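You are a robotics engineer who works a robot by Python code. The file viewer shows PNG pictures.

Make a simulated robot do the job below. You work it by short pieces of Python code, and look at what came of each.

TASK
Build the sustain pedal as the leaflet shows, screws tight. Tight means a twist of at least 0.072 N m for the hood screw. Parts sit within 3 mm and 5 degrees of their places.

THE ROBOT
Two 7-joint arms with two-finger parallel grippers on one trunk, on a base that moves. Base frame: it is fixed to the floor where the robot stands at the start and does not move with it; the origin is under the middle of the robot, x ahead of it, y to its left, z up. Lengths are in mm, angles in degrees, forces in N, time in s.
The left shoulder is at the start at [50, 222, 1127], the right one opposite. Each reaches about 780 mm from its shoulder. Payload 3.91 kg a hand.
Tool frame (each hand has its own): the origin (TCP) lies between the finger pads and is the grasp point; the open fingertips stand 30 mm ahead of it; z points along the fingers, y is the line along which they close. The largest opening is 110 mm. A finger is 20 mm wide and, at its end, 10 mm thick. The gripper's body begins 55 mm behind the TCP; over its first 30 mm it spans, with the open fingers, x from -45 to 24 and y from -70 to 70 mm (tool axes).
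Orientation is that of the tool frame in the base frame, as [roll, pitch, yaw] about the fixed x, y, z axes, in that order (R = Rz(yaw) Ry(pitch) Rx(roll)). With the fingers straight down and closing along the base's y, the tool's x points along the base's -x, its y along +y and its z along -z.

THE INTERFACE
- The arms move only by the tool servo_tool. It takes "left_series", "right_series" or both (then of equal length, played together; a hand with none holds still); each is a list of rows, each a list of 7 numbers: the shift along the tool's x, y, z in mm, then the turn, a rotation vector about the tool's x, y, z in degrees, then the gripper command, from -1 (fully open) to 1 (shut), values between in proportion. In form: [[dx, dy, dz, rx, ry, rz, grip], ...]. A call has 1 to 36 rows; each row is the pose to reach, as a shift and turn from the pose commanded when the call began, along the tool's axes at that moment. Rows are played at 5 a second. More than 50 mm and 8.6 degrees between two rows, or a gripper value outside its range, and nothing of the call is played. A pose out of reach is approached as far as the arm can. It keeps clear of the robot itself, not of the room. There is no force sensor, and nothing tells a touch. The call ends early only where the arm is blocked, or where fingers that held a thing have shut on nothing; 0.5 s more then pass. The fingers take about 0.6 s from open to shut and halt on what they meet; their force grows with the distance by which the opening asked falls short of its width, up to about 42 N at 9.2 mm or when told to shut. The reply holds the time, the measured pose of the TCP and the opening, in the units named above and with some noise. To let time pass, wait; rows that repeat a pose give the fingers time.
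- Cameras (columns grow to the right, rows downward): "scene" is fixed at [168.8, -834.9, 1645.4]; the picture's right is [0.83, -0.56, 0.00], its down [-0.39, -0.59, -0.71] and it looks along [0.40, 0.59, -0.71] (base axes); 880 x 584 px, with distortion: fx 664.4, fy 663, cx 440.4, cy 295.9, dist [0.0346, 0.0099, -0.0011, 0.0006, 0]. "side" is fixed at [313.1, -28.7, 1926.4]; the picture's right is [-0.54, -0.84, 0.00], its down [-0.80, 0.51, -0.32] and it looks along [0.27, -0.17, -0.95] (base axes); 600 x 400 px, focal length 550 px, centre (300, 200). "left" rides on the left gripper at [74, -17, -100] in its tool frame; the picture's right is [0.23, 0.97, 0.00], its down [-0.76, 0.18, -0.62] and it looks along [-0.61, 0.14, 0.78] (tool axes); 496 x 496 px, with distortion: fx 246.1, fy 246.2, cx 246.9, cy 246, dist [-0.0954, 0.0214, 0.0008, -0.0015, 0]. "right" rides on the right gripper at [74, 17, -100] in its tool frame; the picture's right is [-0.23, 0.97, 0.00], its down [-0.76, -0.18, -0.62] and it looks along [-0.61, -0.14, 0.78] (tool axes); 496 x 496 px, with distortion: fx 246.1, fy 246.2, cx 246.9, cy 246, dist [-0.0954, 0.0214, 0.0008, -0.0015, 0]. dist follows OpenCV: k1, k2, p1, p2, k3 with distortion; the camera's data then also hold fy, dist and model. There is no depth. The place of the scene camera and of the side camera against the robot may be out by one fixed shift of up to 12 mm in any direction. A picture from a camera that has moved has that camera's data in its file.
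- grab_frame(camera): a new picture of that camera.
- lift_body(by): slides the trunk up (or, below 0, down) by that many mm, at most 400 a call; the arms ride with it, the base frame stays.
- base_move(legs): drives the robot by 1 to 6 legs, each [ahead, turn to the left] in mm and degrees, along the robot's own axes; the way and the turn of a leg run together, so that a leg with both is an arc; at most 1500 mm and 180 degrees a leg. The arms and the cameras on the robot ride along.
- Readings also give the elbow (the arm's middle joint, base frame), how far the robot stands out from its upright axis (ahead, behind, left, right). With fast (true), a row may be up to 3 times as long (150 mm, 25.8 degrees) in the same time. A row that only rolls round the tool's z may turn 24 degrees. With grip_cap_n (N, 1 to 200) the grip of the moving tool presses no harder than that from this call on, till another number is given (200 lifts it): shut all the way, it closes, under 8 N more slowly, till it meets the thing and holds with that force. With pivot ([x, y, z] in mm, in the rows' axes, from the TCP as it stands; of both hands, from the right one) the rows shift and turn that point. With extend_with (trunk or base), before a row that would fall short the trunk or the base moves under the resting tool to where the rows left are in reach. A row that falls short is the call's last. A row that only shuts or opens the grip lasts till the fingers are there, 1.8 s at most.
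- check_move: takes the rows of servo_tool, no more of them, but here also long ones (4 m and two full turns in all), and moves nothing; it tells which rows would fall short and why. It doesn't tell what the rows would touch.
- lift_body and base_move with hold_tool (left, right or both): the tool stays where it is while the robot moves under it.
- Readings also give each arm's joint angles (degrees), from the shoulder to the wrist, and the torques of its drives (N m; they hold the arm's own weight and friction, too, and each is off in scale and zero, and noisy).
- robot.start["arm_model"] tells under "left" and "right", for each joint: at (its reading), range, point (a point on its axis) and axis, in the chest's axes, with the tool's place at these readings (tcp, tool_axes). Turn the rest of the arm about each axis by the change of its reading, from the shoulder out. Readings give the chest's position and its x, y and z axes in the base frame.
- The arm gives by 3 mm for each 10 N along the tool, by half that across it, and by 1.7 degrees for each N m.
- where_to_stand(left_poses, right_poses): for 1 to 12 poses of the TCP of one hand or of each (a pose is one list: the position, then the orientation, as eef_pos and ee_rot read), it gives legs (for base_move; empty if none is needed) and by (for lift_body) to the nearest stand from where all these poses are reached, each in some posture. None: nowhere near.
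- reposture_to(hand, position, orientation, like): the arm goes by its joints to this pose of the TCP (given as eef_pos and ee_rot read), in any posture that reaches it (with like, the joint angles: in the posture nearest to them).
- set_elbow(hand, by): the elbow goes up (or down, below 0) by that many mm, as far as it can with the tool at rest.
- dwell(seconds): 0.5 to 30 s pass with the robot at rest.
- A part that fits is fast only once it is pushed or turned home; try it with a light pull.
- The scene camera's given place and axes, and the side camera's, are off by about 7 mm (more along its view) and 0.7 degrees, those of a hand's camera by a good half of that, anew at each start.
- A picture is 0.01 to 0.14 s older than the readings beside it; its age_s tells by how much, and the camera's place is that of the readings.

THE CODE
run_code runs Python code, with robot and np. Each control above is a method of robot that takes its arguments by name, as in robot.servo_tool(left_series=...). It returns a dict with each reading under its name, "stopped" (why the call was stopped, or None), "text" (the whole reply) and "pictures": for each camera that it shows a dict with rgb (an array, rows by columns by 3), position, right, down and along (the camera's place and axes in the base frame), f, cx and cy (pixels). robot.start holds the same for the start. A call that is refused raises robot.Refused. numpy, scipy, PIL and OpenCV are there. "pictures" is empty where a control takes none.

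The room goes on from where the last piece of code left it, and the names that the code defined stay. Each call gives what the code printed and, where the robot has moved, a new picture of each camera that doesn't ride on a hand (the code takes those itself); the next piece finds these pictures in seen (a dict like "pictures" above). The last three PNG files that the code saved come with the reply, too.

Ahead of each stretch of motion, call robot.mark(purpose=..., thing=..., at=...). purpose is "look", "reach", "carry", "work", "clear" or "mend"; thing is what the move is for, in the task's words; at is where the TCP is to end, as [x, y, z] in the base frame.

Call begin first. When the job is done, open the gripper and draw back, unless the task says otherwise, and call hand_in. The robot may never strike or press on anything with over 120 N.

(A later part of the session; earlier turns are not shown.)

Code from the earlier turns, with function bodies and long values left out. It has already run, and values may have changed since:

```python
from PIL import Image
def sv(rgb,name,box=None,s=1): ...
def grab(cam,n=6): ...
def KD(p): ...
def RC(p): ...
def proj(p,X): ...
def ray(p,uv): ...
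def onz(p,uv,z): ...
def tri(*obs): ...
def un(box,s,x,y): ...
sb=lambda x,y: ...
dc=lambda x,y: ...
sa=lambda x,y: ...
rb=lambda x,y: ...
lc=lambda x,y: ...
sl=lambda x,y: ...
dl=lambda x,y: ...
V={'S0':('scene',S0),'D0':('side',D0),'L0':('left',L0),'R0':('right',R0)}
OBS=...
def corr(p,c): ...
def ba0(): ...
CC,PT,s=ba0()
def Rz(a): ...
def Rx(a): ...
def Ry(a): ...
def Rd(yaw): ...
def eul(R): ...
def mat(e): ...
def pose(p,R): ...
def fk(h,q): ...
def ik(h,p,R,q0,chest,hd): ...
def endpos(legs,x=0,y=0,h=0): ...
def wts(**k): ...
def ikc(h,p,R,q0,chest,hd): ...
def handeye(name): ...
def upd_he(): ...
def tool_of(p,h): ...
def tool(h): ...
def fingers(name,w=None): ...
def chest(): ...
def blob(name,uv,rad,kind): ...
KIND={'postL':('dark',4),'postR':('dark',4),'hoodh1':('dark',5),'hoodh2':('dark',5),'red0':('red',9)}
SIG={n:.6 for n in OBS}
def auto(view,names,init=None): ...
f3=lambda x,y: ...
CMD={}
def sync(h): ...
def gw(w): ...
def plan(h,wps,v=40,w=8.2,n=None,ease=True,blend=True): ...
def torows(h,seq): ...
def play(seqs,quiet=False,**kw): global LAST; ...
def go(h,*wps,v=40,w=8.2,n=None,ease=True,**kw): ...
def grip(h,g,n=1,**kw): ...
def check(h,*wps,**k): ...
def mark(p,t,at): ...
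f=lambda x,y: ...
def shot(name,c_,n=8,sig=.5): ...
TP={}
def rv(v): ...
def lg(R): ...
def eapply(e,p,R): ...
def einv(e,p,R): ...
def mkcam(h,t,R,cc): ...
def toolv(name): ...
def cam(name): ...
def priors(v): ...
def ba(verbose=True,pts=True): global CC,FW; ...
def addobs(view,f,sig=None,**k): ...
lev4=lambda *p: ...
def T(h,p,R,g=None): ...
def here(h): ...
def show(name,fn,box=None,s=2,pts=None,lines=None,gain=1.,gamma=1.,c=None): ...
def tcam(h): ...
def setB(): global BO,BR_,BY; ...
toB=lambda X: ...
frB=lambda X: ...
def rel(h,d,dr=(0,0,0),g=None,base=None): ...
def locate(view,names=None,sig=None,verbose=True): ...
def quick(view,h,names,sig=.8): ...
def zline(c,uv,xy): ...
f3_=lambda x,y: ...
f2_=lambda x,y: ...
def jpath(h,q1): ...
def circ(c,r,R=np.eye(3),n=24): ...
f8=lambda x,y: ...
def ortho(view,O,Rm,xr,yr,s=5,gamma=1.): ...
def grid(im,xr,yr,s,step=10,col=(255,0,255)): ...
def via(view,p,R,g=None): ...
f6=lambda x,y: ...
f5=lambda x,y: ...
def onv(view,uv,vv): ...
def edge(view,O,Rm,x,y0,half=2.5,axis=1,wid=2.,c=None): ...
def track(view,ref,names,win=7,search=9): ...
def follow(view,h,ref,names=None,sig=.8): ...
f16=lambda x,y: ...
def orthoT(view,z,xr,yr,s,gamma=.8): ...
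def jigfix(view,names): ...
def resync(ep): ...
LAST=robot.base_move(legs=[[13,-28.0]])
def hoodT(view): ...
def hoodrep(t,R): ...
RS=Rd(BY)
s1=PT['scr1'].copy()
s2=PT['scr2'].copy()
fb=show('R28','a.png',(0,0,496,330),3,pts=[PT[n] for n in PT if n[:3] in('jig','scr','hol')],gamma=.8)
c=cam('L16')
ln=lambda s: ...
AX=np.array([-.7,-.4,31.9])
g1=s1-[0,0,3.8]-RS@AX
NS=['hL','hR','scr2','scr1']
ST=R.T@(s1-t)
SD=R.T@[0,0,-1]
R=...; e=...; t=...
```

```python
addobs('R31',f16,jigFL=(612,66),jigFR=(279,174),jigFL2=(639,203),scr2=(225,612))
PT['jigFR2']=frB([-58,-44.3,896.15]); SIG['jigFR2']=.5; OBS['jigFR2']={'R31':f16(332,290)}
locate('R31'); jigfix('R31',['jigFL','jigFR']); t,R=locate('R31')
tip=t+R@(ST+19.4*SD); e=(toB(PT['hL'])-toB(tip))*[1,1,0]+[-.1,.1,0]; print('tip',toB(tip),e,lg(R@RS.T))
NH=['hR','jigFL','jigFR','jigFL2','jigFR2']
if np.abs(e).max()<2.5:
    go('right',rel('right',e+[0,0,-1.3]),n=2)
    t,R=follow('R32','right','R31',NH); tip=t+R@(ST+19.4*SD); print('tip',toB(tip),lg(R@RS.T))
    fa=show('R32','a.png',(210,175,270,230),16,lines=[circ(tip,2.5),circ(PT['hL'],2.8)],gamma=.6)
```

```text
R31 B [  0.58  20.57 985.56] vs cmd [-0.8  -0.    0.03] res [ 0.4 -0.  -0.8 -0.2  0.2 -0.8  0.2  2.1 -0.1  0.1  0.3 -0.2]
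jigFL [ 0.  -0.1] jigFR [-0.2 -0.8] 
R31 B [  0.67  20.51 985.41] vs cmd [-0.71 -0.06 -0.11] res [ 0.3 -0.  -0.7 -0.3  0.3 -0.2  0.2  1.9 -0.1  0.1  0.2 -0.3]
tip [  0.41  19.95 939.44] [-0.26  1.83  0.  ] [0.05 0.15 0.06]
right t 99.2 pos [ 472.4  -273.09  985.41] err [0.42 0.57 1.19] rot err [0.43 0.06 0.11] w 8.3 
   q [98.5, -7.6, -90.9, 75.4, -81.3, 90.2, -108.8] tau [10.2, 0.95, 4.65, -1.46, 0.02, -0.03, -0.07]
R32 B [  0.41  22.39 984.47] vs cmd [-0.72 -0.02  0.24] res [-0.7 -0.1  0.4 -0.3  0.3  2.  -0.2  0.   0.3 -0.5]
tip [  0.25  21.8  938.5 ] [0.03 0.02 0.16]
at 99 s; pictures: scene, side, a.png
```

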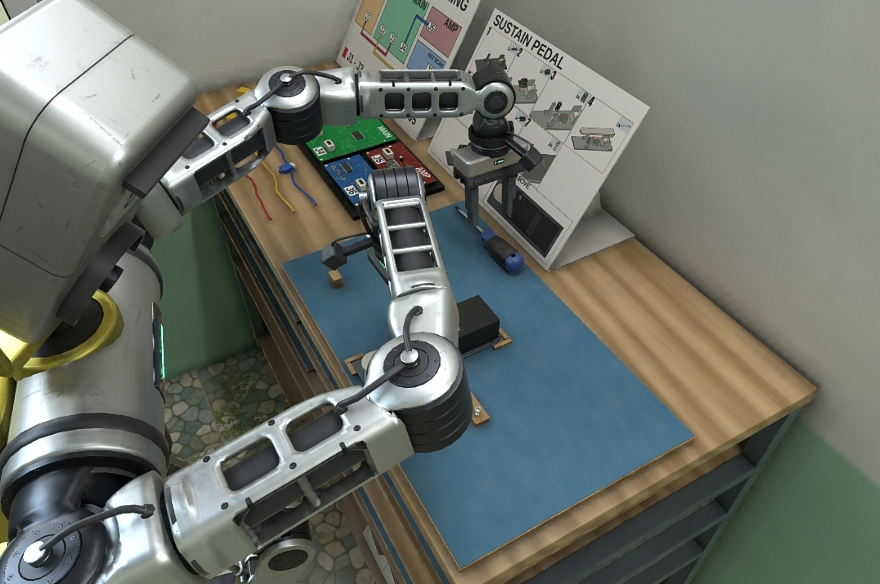

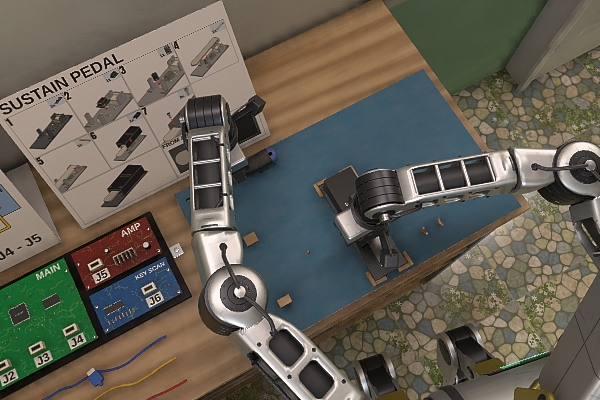

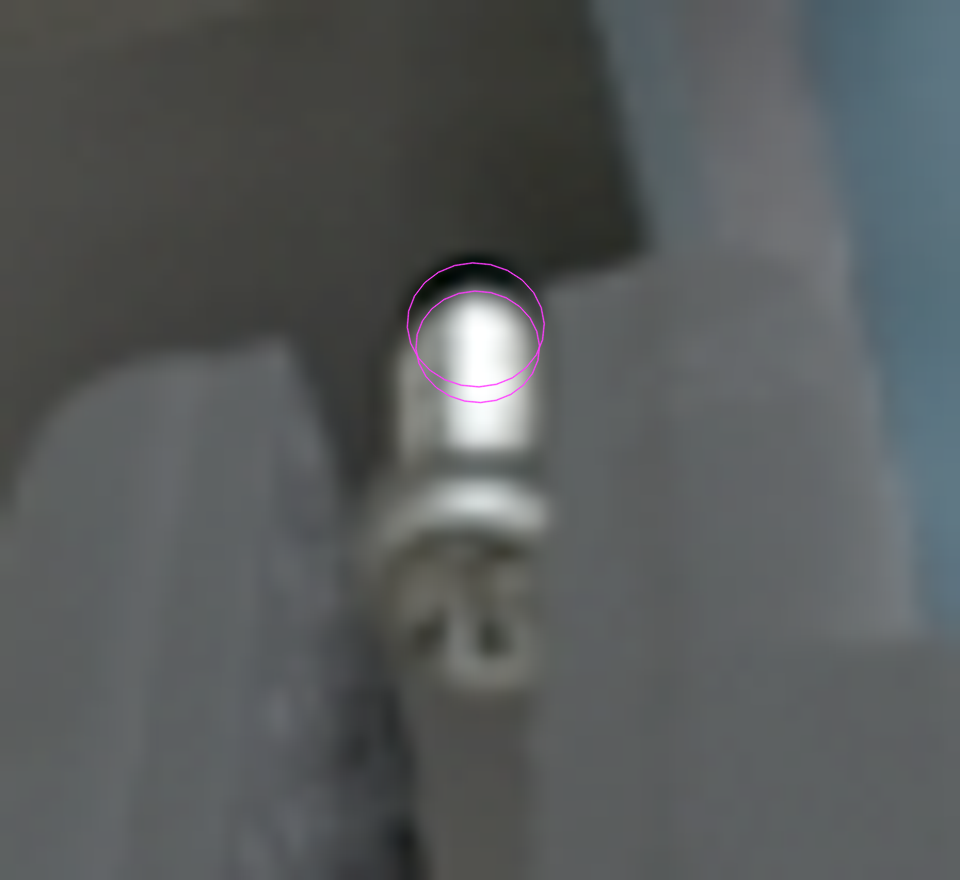

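```python
NH=['hR','jigFL','jigFR','jigFR2']; k=33; ref='R32'; z0=TP['R32'][0][2]-CMD['right'][0][2]
for dz in (-7.5,-3,-3):
    go('right',rel('right',[-.05,0,dz]),v=2.5,quiet=True)
    t,R=follow(f'R{k}','right',ref,NH); ref=f'R{k}'; k+=1
    lag=t[2]-CMD['right'][0][2]-z0; print('tip',toB(t+R@(ST+19.4*SD)),'lag',lag,LAST['right_joint torques'])
    if lag>1.2: break
fa=show(ref,'a.png',(210,175,270,230),16,lines=[circ(t+R@ST,4.5),circ(PT['hL'],2.8)],gamma=.6)
```

```text
R33 B [  0.55  22.53 978.3 ] vs cmd [-0.53  0.12  1.58] res [-0.8 -0.2  0.5 -0.1 -0.1  0.2  0.4 -0.3]
tip [  0.38  21.97 932.33] lag 1.3360702004702034 [10.15, 0.99, 4.44, -0.73, -0.02, -0.08, -0.03]
at 100 s; pictures: scene, side, a.png
```

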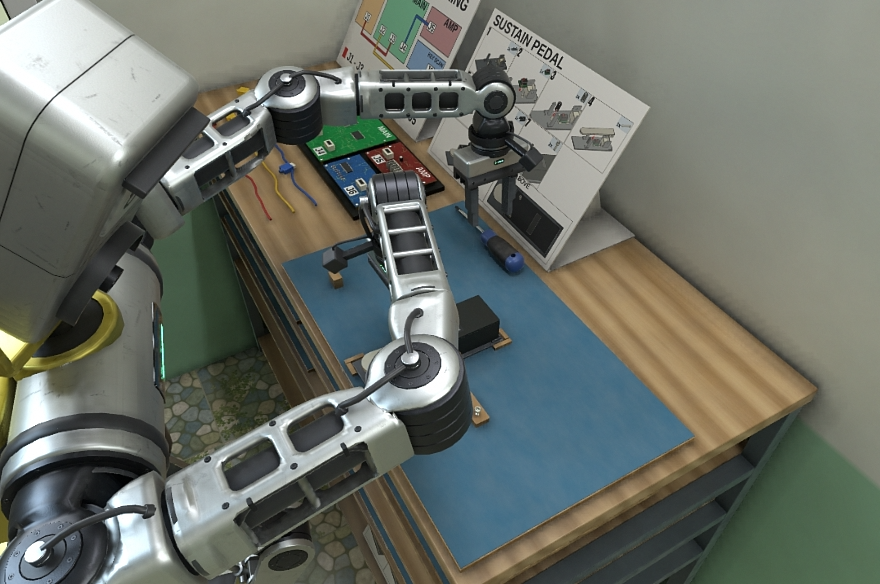

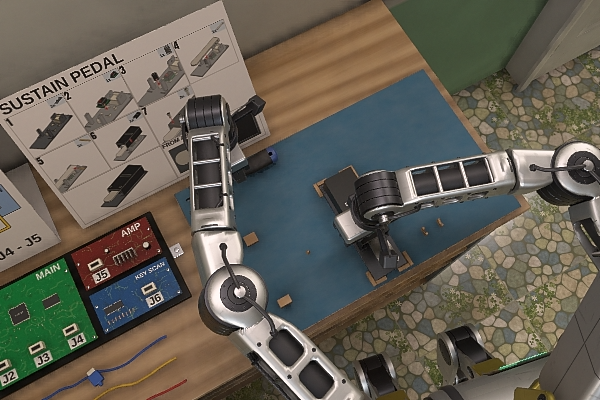

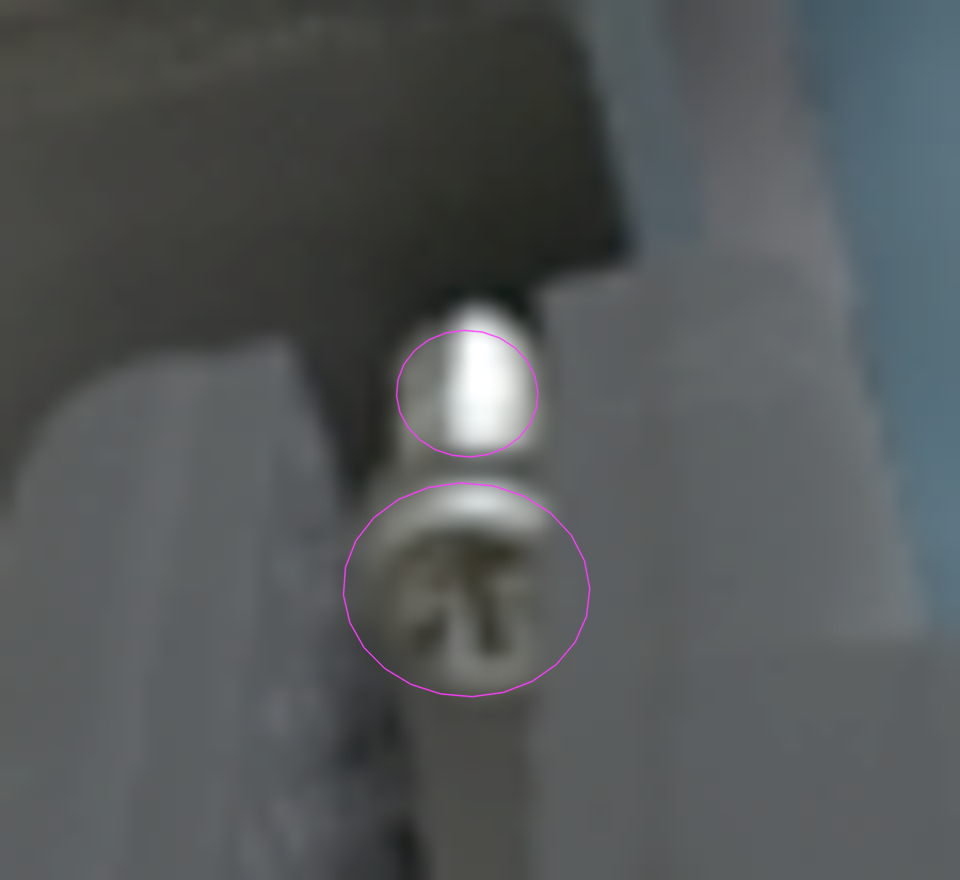

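```python
ims=[]
for v in ('R31','R32','R33'):
    show(v,'t.png',(222,180,258,222),13,gain=3,gamma=.8,lines=[circ(PT['hL'],3.0)]); ims.append(np.array(Image.open('t.png')))
import os; os.remove('t.png')
sv(np.hstack(ims),'a.png')
xr3,yr3=(-22,14),(-36,36)
sv(np.hstack([grid(ortho(v,frB([0,0,936.5]),BR_,xr3,yr3,12,.45),xr3,yr3,12,5) for v in ('R31','R32','R33')]),'b.png')
```

```text
at 100 s; pictures: a.png, b.png
```

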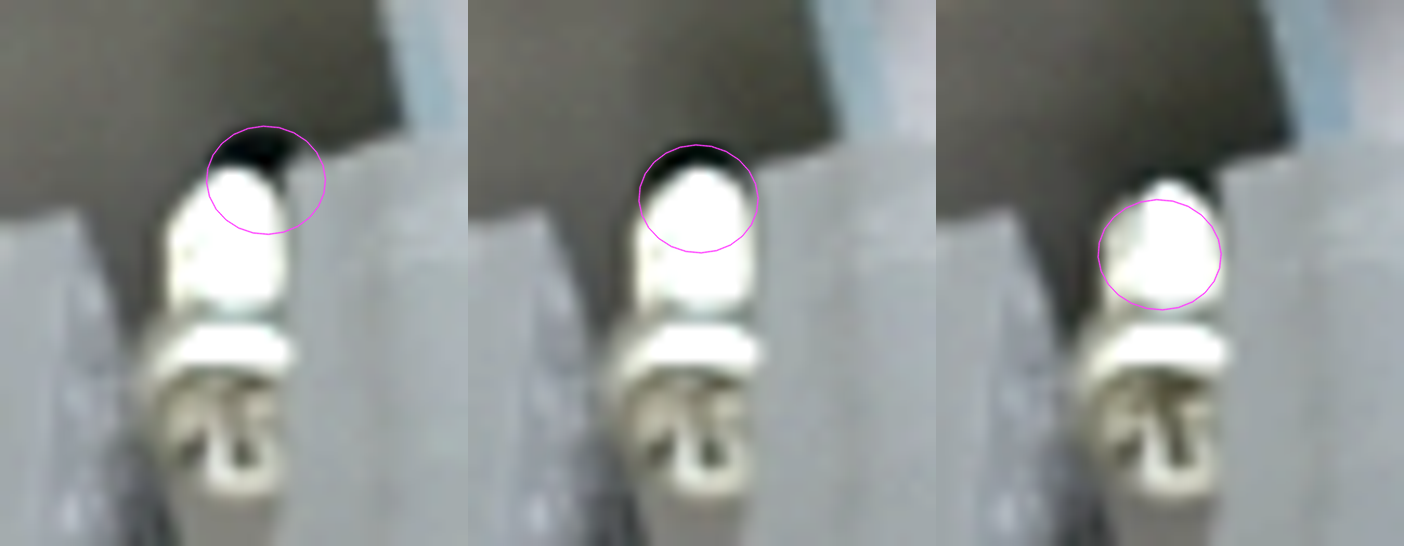

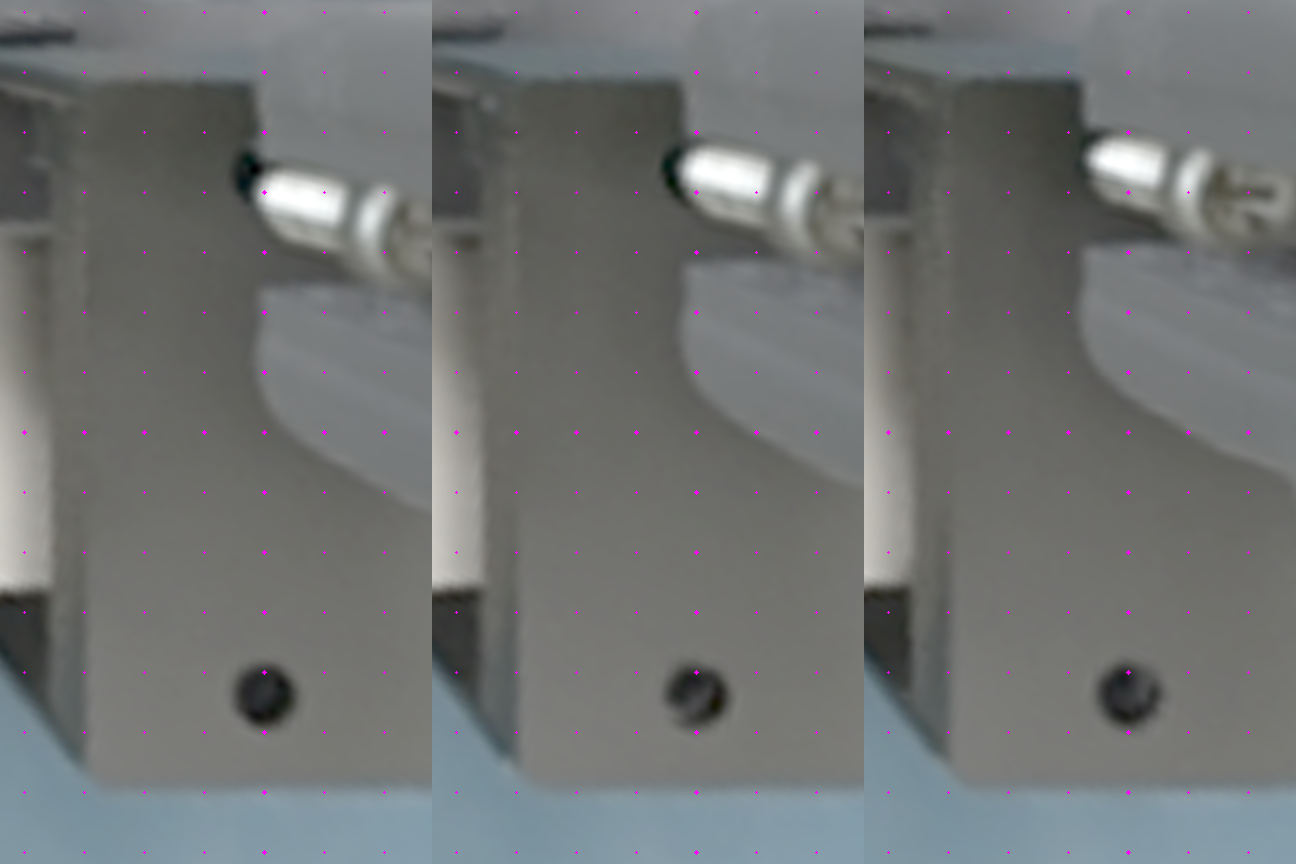

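```python
for dz in (-3,-3,-3):
    zp=TP[ref][0][2]
    go('right',rel('right',[-.05,0,dz]),n=2,quiet=True)
    t,R=follow(f'R{k}','right',ref,NH); ref=f'R{k}'; k+=1
    lag=t[2]-CMD['right'][0][2]-z0; print('tip',toB(t+R@(ST+19.4*SD)),'lag',lag,LAST['right_joint torques'])
    if lag>1.9: break
fa=show(ref,'a.png',(210,175,270,230),16,lines=[circ(t+R@ST,4.5),circ(PT['hL'],2.8)],gamma=.6)
```

```text
R34 B [ -0.43  21.86 974.26] vs cmd [-1.46 -0.55  0.53] res [-0.5 -0.1  0.6 -0.2 -0.1  0.2  0.3 -0.5]
tip [ -0.6   21.32 928.28] lag 0.28911079037845866 [10.17, 1.74, 4.55, -0.72, 0.05, -0.08, 0.01]
R35 B [ -0.32  21.69 971.23] vs cmd [-1.3  -0.72  0.51] res [-0.8 -0.2  0.4 -0.  -0.   0.1  0.2 -0.3]
tip [ -0.48  21.16 925.26] lag 0.26553229927947086 [10.13, 1.53, 4.61, -0.65, 0.02, -0.07, -0.02]
R36 B [  0.02  22.09 969.04] vs cmd [-0.91 -0.31  1.32] res [-1.6 -0.2  0.1 -0.   0.2  0.1 -0.  -0.5]
tip [ -0.15  21.57 923.07] lag 1.074492223931884 [10.64, 1.32, 4.68, -0.31, 0.21, -0.01, -0.01]
at 102 s; pictures: scene, side, a.png
```

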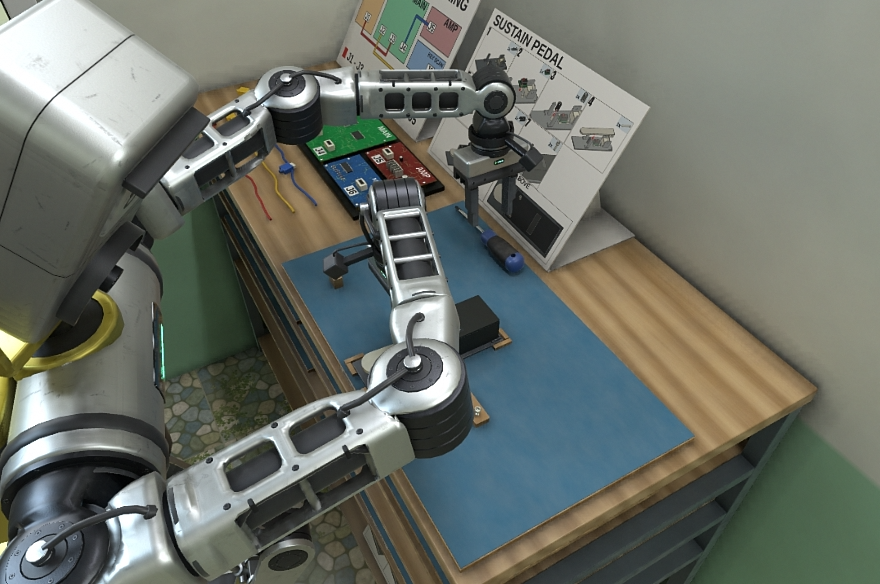

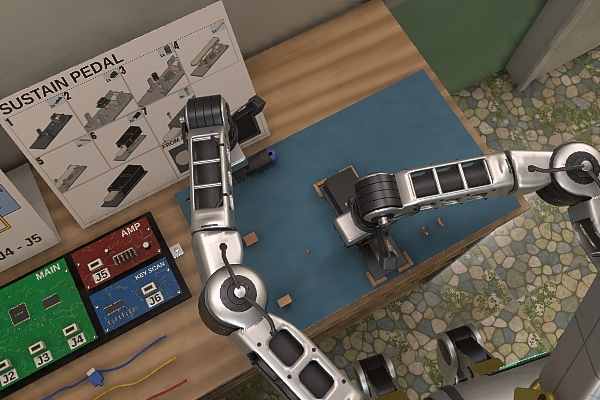

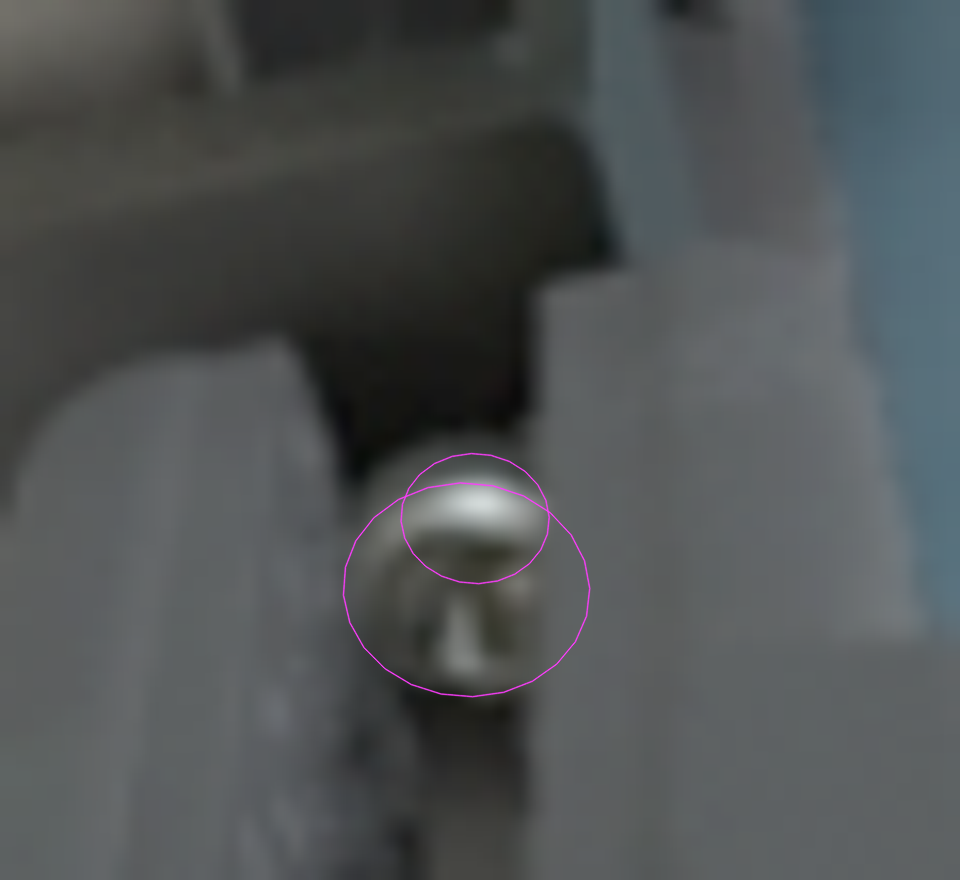

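```python
mark('clear','hood screw',frB([0,22,990]))
grip('right',gw(17),quiet=True)
go('right',rel('right',[0,0,20]),v=14,quiet=True)
t,R=follow('R37','right','R31',NH)
show('R37','a.png',(210,165,270,220),14,lines=[circ(frB([0,21.8,942.5]),4.5)],gamma=.7)
g2=s2-[0,0,4.2]-RS@AX
mark('reach','hood screw',g2)
e=via('R30',g2,RS)
go('right',rel('right',[6,-30,4]),(e[0]+BR_@[-4,22,45],e[1]),(e[0]+[0,0,22],e[1]),v=32,quiet=True)
go('right',e,v=7)
t,R=follow('R38','right','R28',['hR','jigBR2','scr2']); print('screw in tool',R.T@(s2-t)-AX,lg(R@RS.T))
fa=show('R38','b.png',(190,170,290,250),11,lines=ln(s2))
```

```text
R37 B [  1.09  23.1  989.99] vs cmd [0.16 0.7  2.27] res [-1.5 -0.   0.1 -0.1  0.1  0.1 -0.1 -0.5]
right t 107.1 pos [ 490.14 -429.66  936.25] err [-0.76  0.77 -0.51] rot err [0.19 0.25 0.07] w 16.8 
   q [93.1, 17.0, -94.4, 88.1, -86.9, 87.1, -120.8] tau [11.15, 0.62, 4.71, -0.06, 0.01, -0.06, 0.03]
  lost jigBR2 0.40293348
  lost scr2 0.6873833
  lost jigBR2 0.26212218
  lost scr2 0.6906695
R38 B [  28.66 -131.29  936.82] vs cmd [-1.64  1.51  0.06] res [ 0. -0.]
screw in tool [-0.72  0.28 -4.6 ] [-0.29  0.19  0.06]
at 107 s; pictures: scene, side, a.png, b.png
```

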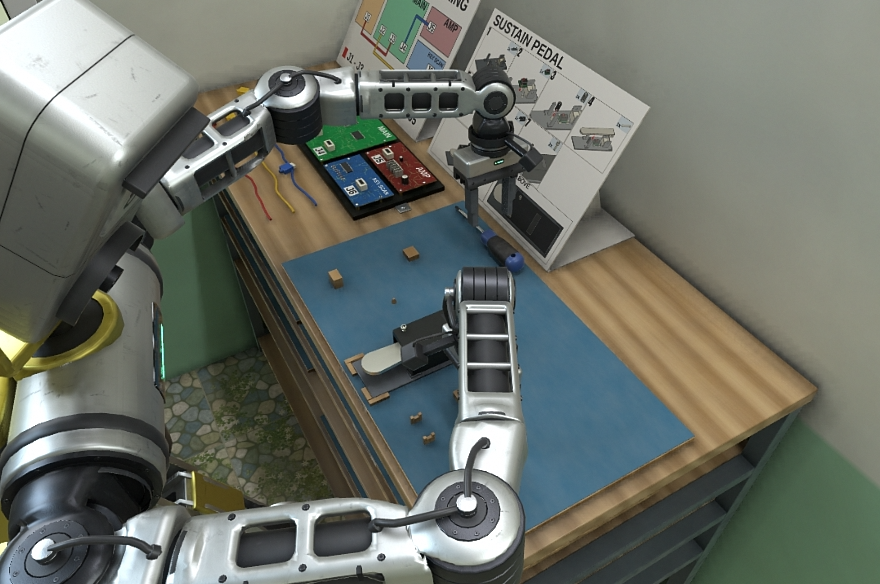

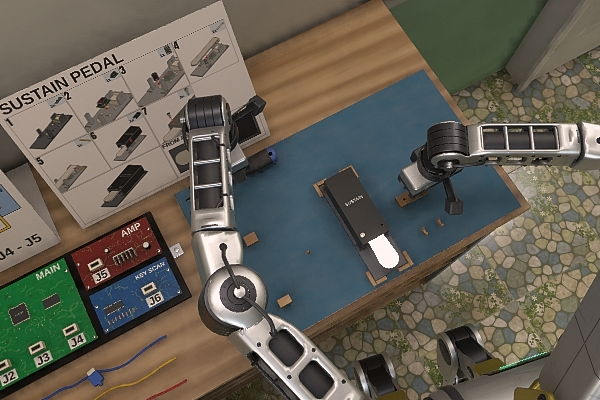

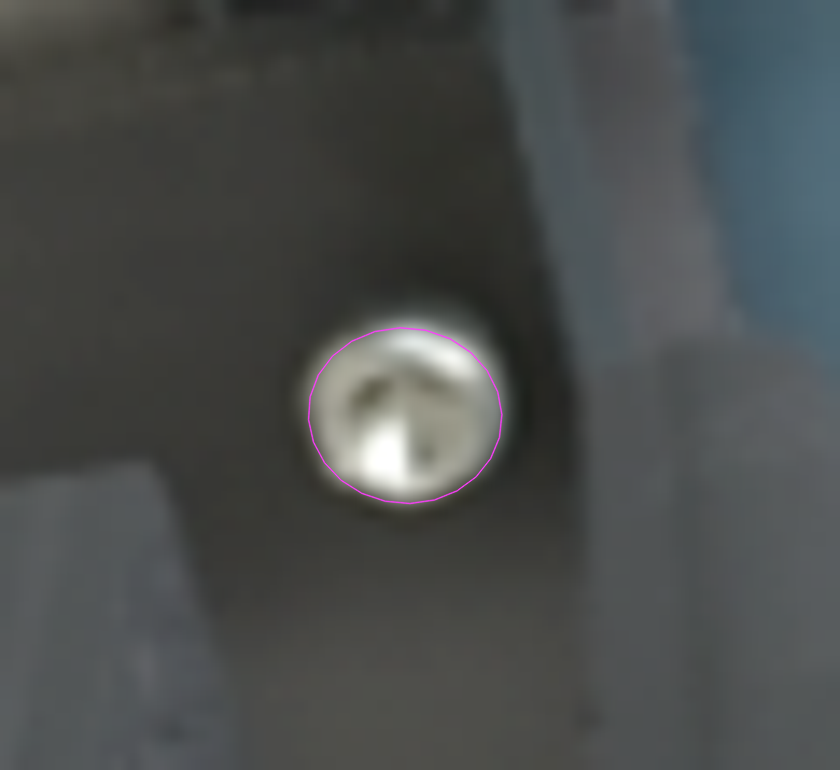

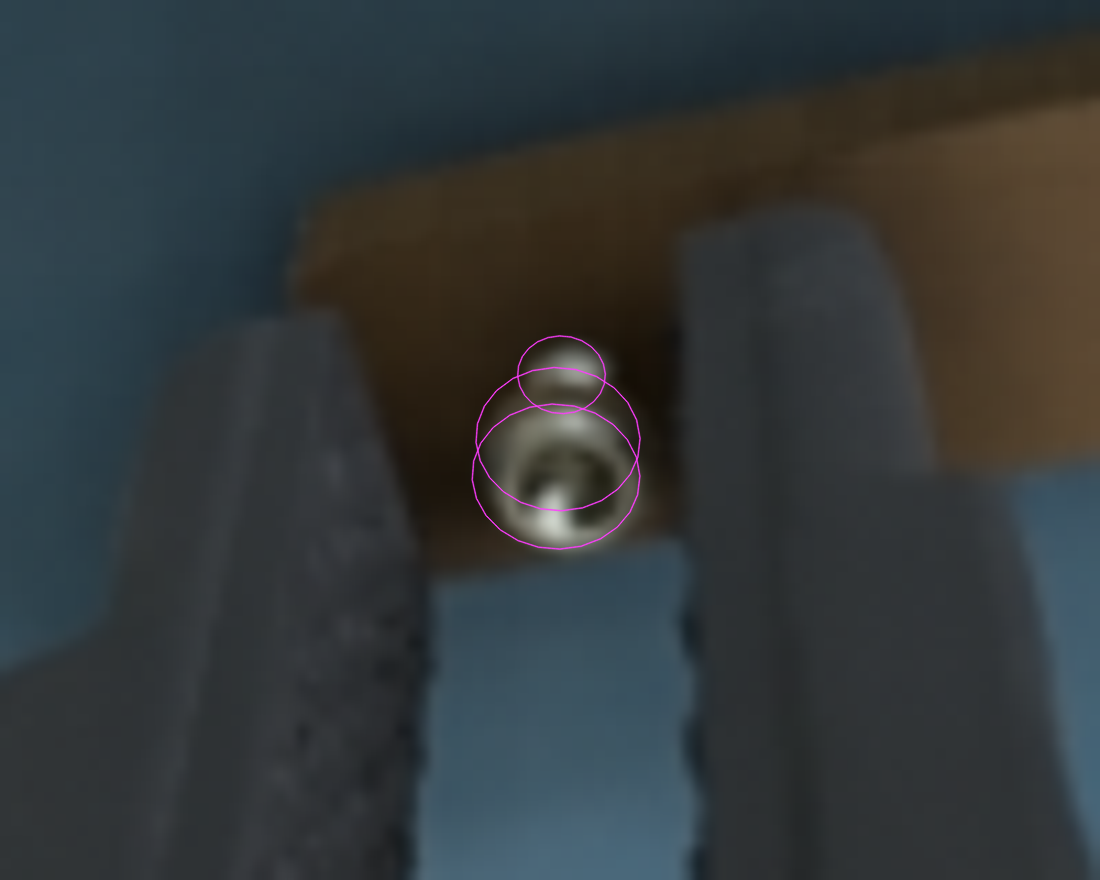

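```python
addobs('R38',fa,scr2=(566,479)); locate('R38')
go('right',rel('right',[.3,.6,0],g=gw(13)),quiet=True)
grip('right',1.,grip_cap_n=22)
t,R=follow('R39','right','R38',['hR']); TP['R39']=(t,R)
zs=TP['R38'][0][2]-s2[2]; SD=R.T@[0,0,-1]; print('screw in tool',R.T@(s2-t)-AX,zs)
mark('carry','hood screw',PT['hR']+[0,0,33])
if 6<LAST['right_width']<10:
    ST=np.array([-1.3,-.5,zs])
    e=via('R32',PT['hR']+[0,0,19.4+3]-RS@ST,RS)
    go('right',rel('right',[0,0,14]),rel('right',[-3,12,52]),(e[0]+BR_@[3,-12,8],e[1]),e,v=16)
    t,R=follow('R40','right','R31',['jigFL','jigFR','jigFR2','wpeg','wblk'])
    fa=show('R40','a.png',(210,175,270,230),16,lines=[circ(t+R@ST,4.5),circ(t+R@(ST+19.4*SD),2.5),circ(PT['hR'],2.8)],gamma=.6)
    fb=show('R40','b.png',(0,0,496,330),2.5,gamma=.8)
    print('tip',toB(t+R@(ST+19.4*SD)),'hole',toB(PT['hR']))
```

```text
R38 B [  28.48 -131.6   937.13] vs cmd [-1.82  1.19  0.37] res [-0.4 -0.3  0.   0. ]
right t 108.4 pos [ 491.04 -428.51  935.8 ] err [-0.2   1.35 -0.96] rot err [0.33 0.25 0.08] w 7.9 
   q [93.2, 16.8, -94.3, 87.9, -86.8, 87.2, -120.8] tau [11.48, 0.23, 4.78, -0.44, 0.06, -0.03, -0.03]
R39 B [  29.07 -130.37  937.64] vs cmd [-1.53  1.83  0.88] res [ 0. -0.]
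screw in tool [-0.31 -0.68 -3.77] 27.624143578831877
right t 111.1 pos [ 467.41 -316.25  986.2 ] err [-0.05  1.16 -0.08] rot err [0.24 0.23 0.23] w 7.9 
   q [97.9, 0.4, -90.0, 83.1, -82.1, 91.4, -108.9] tau [10.35, 1.37, 4.79, -0.41, 0.02, -0.06, 0.0]
R40 B [ -1.83 -20.62 986.43] vs cmd [-1.32  0.93  0.15] res [-0.9 -0.1  0.3  0.   0.2  0.1  0.1 -0.1]
tip [ -0.59 -21.26 939.4 ] hole [  0.07 -22.07 936.5 ]
at 111 s; pictures: scene, side, a.png, b.png
```

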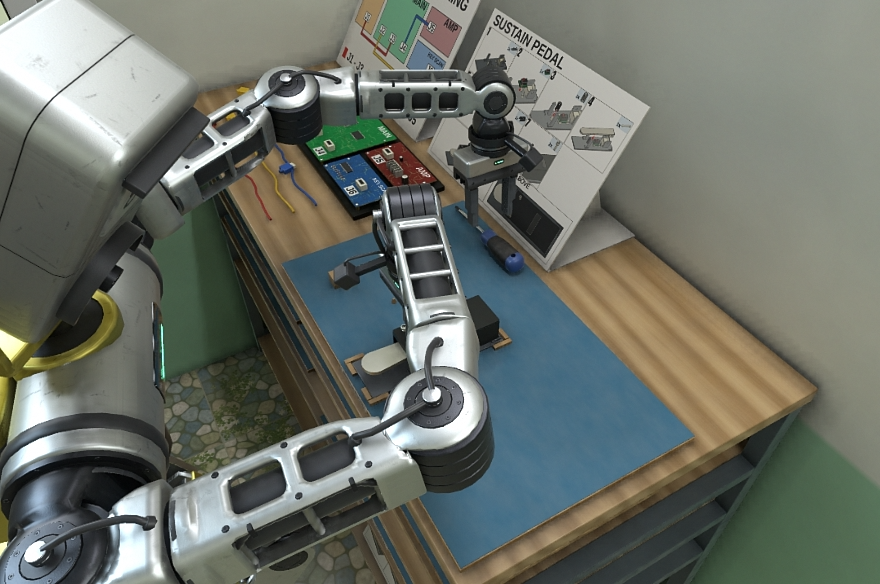

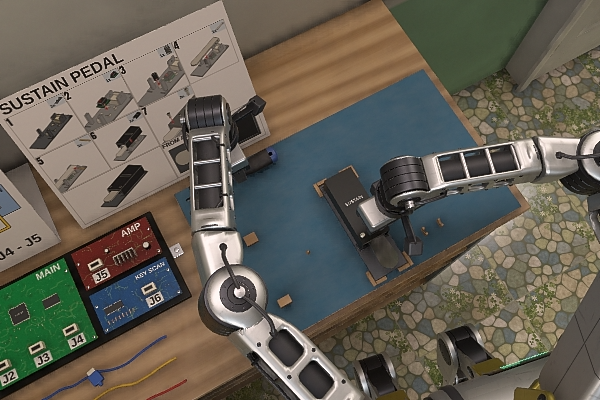

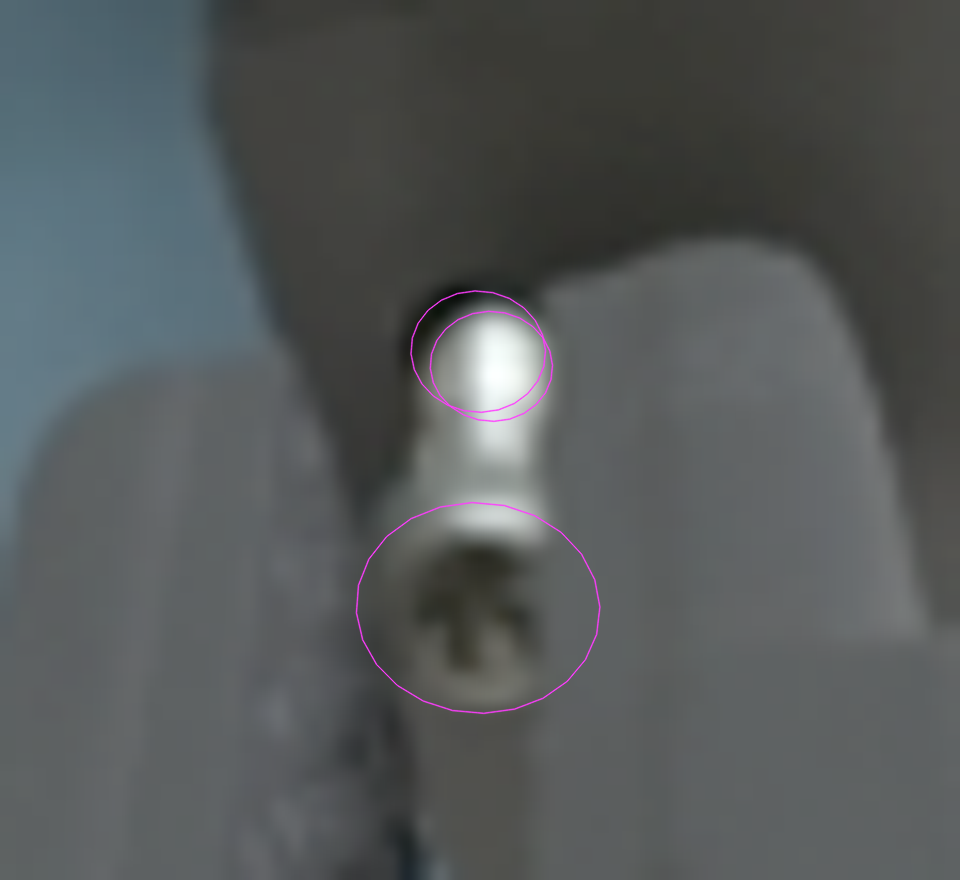

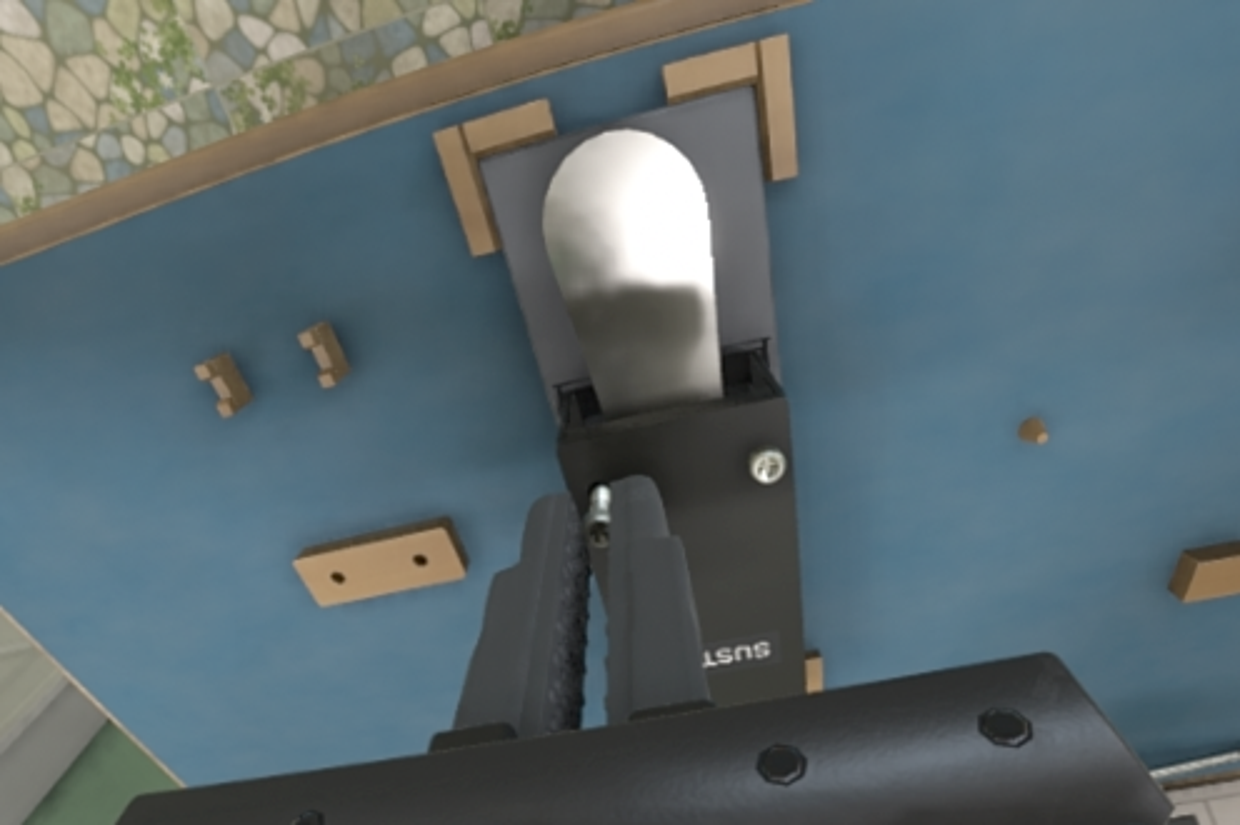

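```python
NH2=['jigFL','jigFR','jigFR2','wpeg']
go('right',rel('right',[.45,-.6,-2]),rel('right',[.45,-.6,-7]),v=2,quiet=True)
t,R=follow('R41','right','R40',NH2); tip=toB(t+R@(ST+19.4*SD)); print('tip',tip,LAST['right_joint torques'])
fa=show('R41','a.png',(210,175,270,230),12,lines=[circ(t+R@ST,4.5),circ(PT['hR'],2.8)],gamma=.6)
d_=np.abs(V['R41'][1]['rgb'][203:220,234:245].astype(float)-V['R40'][1]['rgb'][203:220,234:245]).mean(); print(d_)
if tip[2]<934 and d_<16:
    go('right',rel('right',[0,0,922.3-tip[2]]),v=3,quiet=True)
    t,R=follow('R42','right','R41',NH2); print('head',toB(t+R@ST),LAST['right_joint torques'])
    fa=show('R42','b.png',(210,175,270,230),12,lines=[circ(t+R@ST,4.5),circ(PT['hR'],2.8)],gamma=.6)
```

```text
R41 B [ -1.58 -21.73 980.27] vs cmd [-1.52  0.42  0.99] res [-0.9 -0.1  0.2  0.1  0.1  0.2  0.  -0.3]
tip [ -0.38 -22.32 933.25] [11.07, 0.5, 4.87, -0.48, 0.1, 0.04, 0.0]
2.732620320855615
R42 B [ -1.58 -21.77 970.26] vs cmd [-1.52  0.38  1.93] res [ 0.1 -0.  -0.   0.2 -0.  -0.3]
head [ -0.27 -22.34 942.64] [8.93, 1.14, 3.4, -0.03, 0.27, 0.23, -0.01]
at 114 s; pictures: scene, side, a.png, b.png
```

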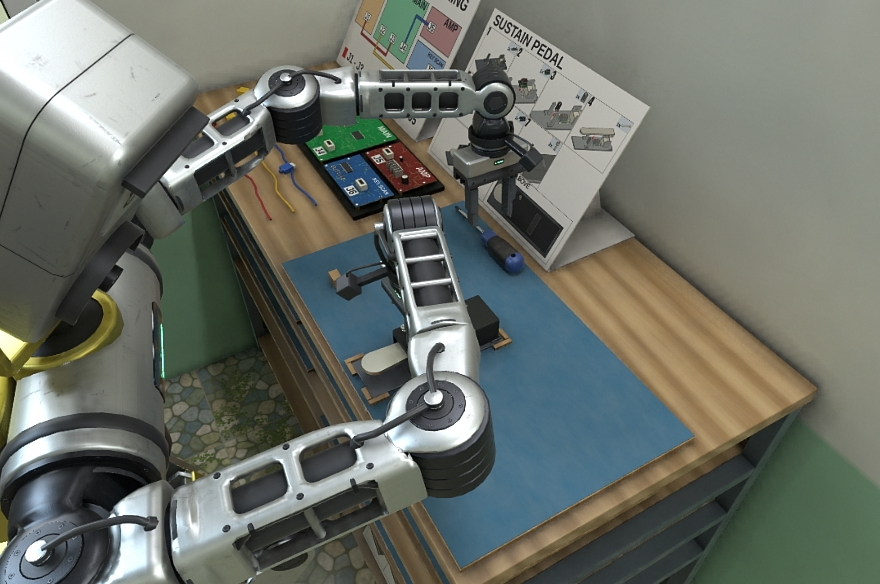

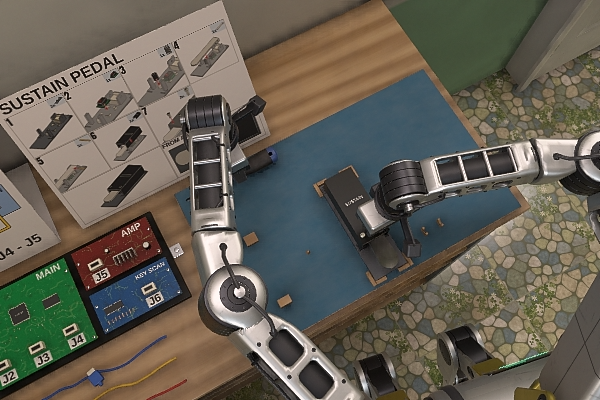

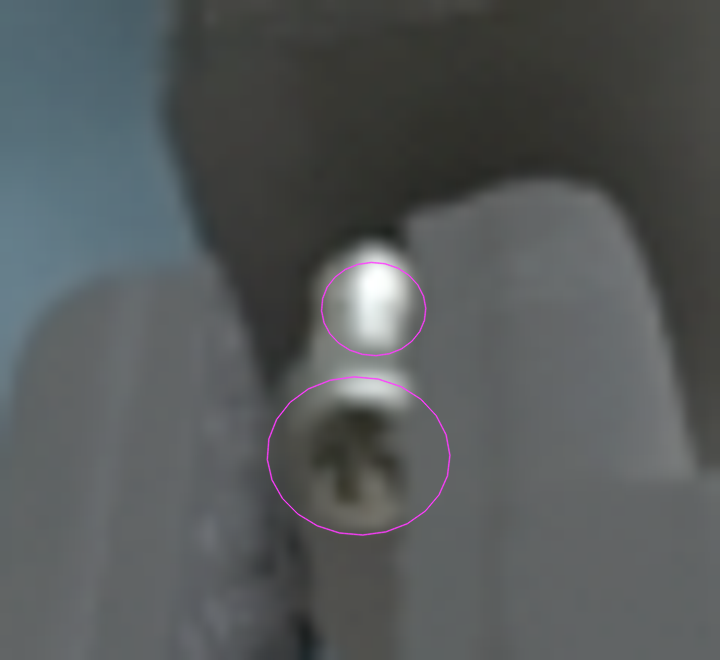

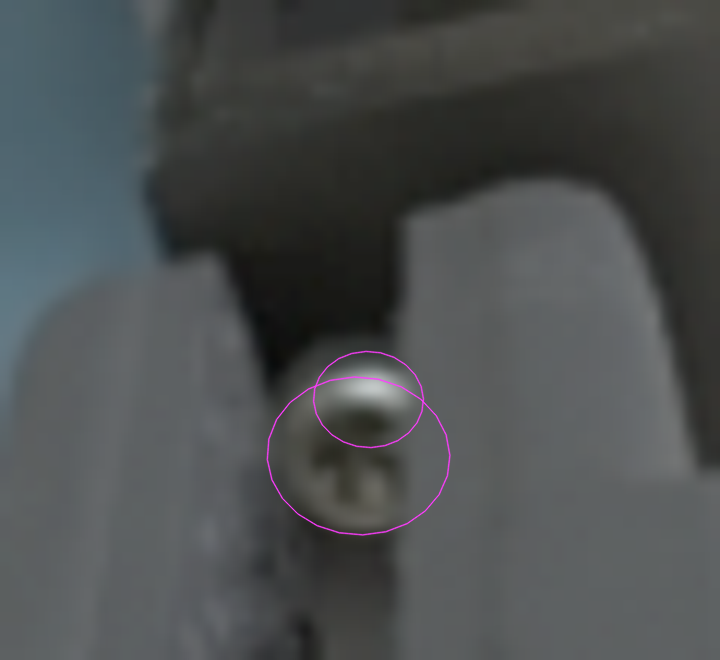

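```python
addobs('L17',f3_,jigBL=(1288,91),jigBL2=(1412,137),wpeg=(1470,549))
OBS['hoodh1'].pop('L11',None)
addobs('L11',f3_,jigBL=(943,121),jigBL2=(1105,177)); locate('L11'); locate('L17')
hl=tri((cam('L17'),f3_(836,215)),(cam('L11'),f3_(313,317)),(cam('L9'),f3_(442,292))); print(hl)
tp=tri((cam('S0'),sa(813,98)),(cam('D0'),np.array([185.7,199.5])),(cam('L17'),f3_(668,856)),(cam('L9'),f3_(490,776))); print(tp)
Dtip=tp[0].copy(); DR=Rz(85.3)@Ry(4.0)
xr4,yr4=(-210,10),(-22,22)
sv(np.vstack([grid(ortho(v,Dtip,DR,xr4,yr4,6.5,.7),xr4,yr4,6.5) for v in ('L17','L9','L11','D0')]),'a.png')
for s_,r_ in [(-30,3),(-60,3),(-90,3),(-106,12),(-110,13),(-114,12.5),(-118,12),(-122,12),(-126,12.3),(-130,13),(-135,14),(-140,15),(-150,16),(-160,16),(-170,16),(-180,16),(-190,16)]:
    a,b=edge('L17',Dtip,DR,s_,r_,wid=1),edge('L17',Dtip,DR,s_,-r_,wid=1); print(s_,round((a+b)/2,1),round(a-b,1),end=' | ')
```

```text
L11 B [157.78 136.05 945.39] vs cmd [-0.63 -0.38  1.57] res [-0.1  0.   0.1 -0.1]
L17 B [236.08 169.59 976.07] vs cmd [ 0.1   0.05 -0.91] res [ 0.5  0.3 -1.9  0.   0.4 -1.7]
(array([ 708.31, -220.77,  923.87]), [array([-0.1, -0.8]), array([0.7, 0.8]), array([-0.2,  0.1])])
(array([723.56, -33.33, 896.46]), [array([0.5, 0.2]), array([0.4, 0.4]), array([-0.9,  0.6]), array([0.2, 0.4])])
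-30 0.6 4.4 | -60 0.0 3.9 | -90 -0.1 3.2 | -106 -2.2 23.9 | -110 -1.2 27.1 | -114 -1.4 26.2 | -118 -1.4 25.0 | -122 -1.3 25.0 | -126 -0.9 24.2 | -130 -1.2 25.9 | -135 -1.2 27.7 | -140 -1.4 29.7 | -150 -1.7 31.6 | -160 -1.9 31.9 | -170 -2.1 32.0 | -180 -2.1 31.9 | -190 -2.0 31.6 |
at 114 s; pictures: a.png
```

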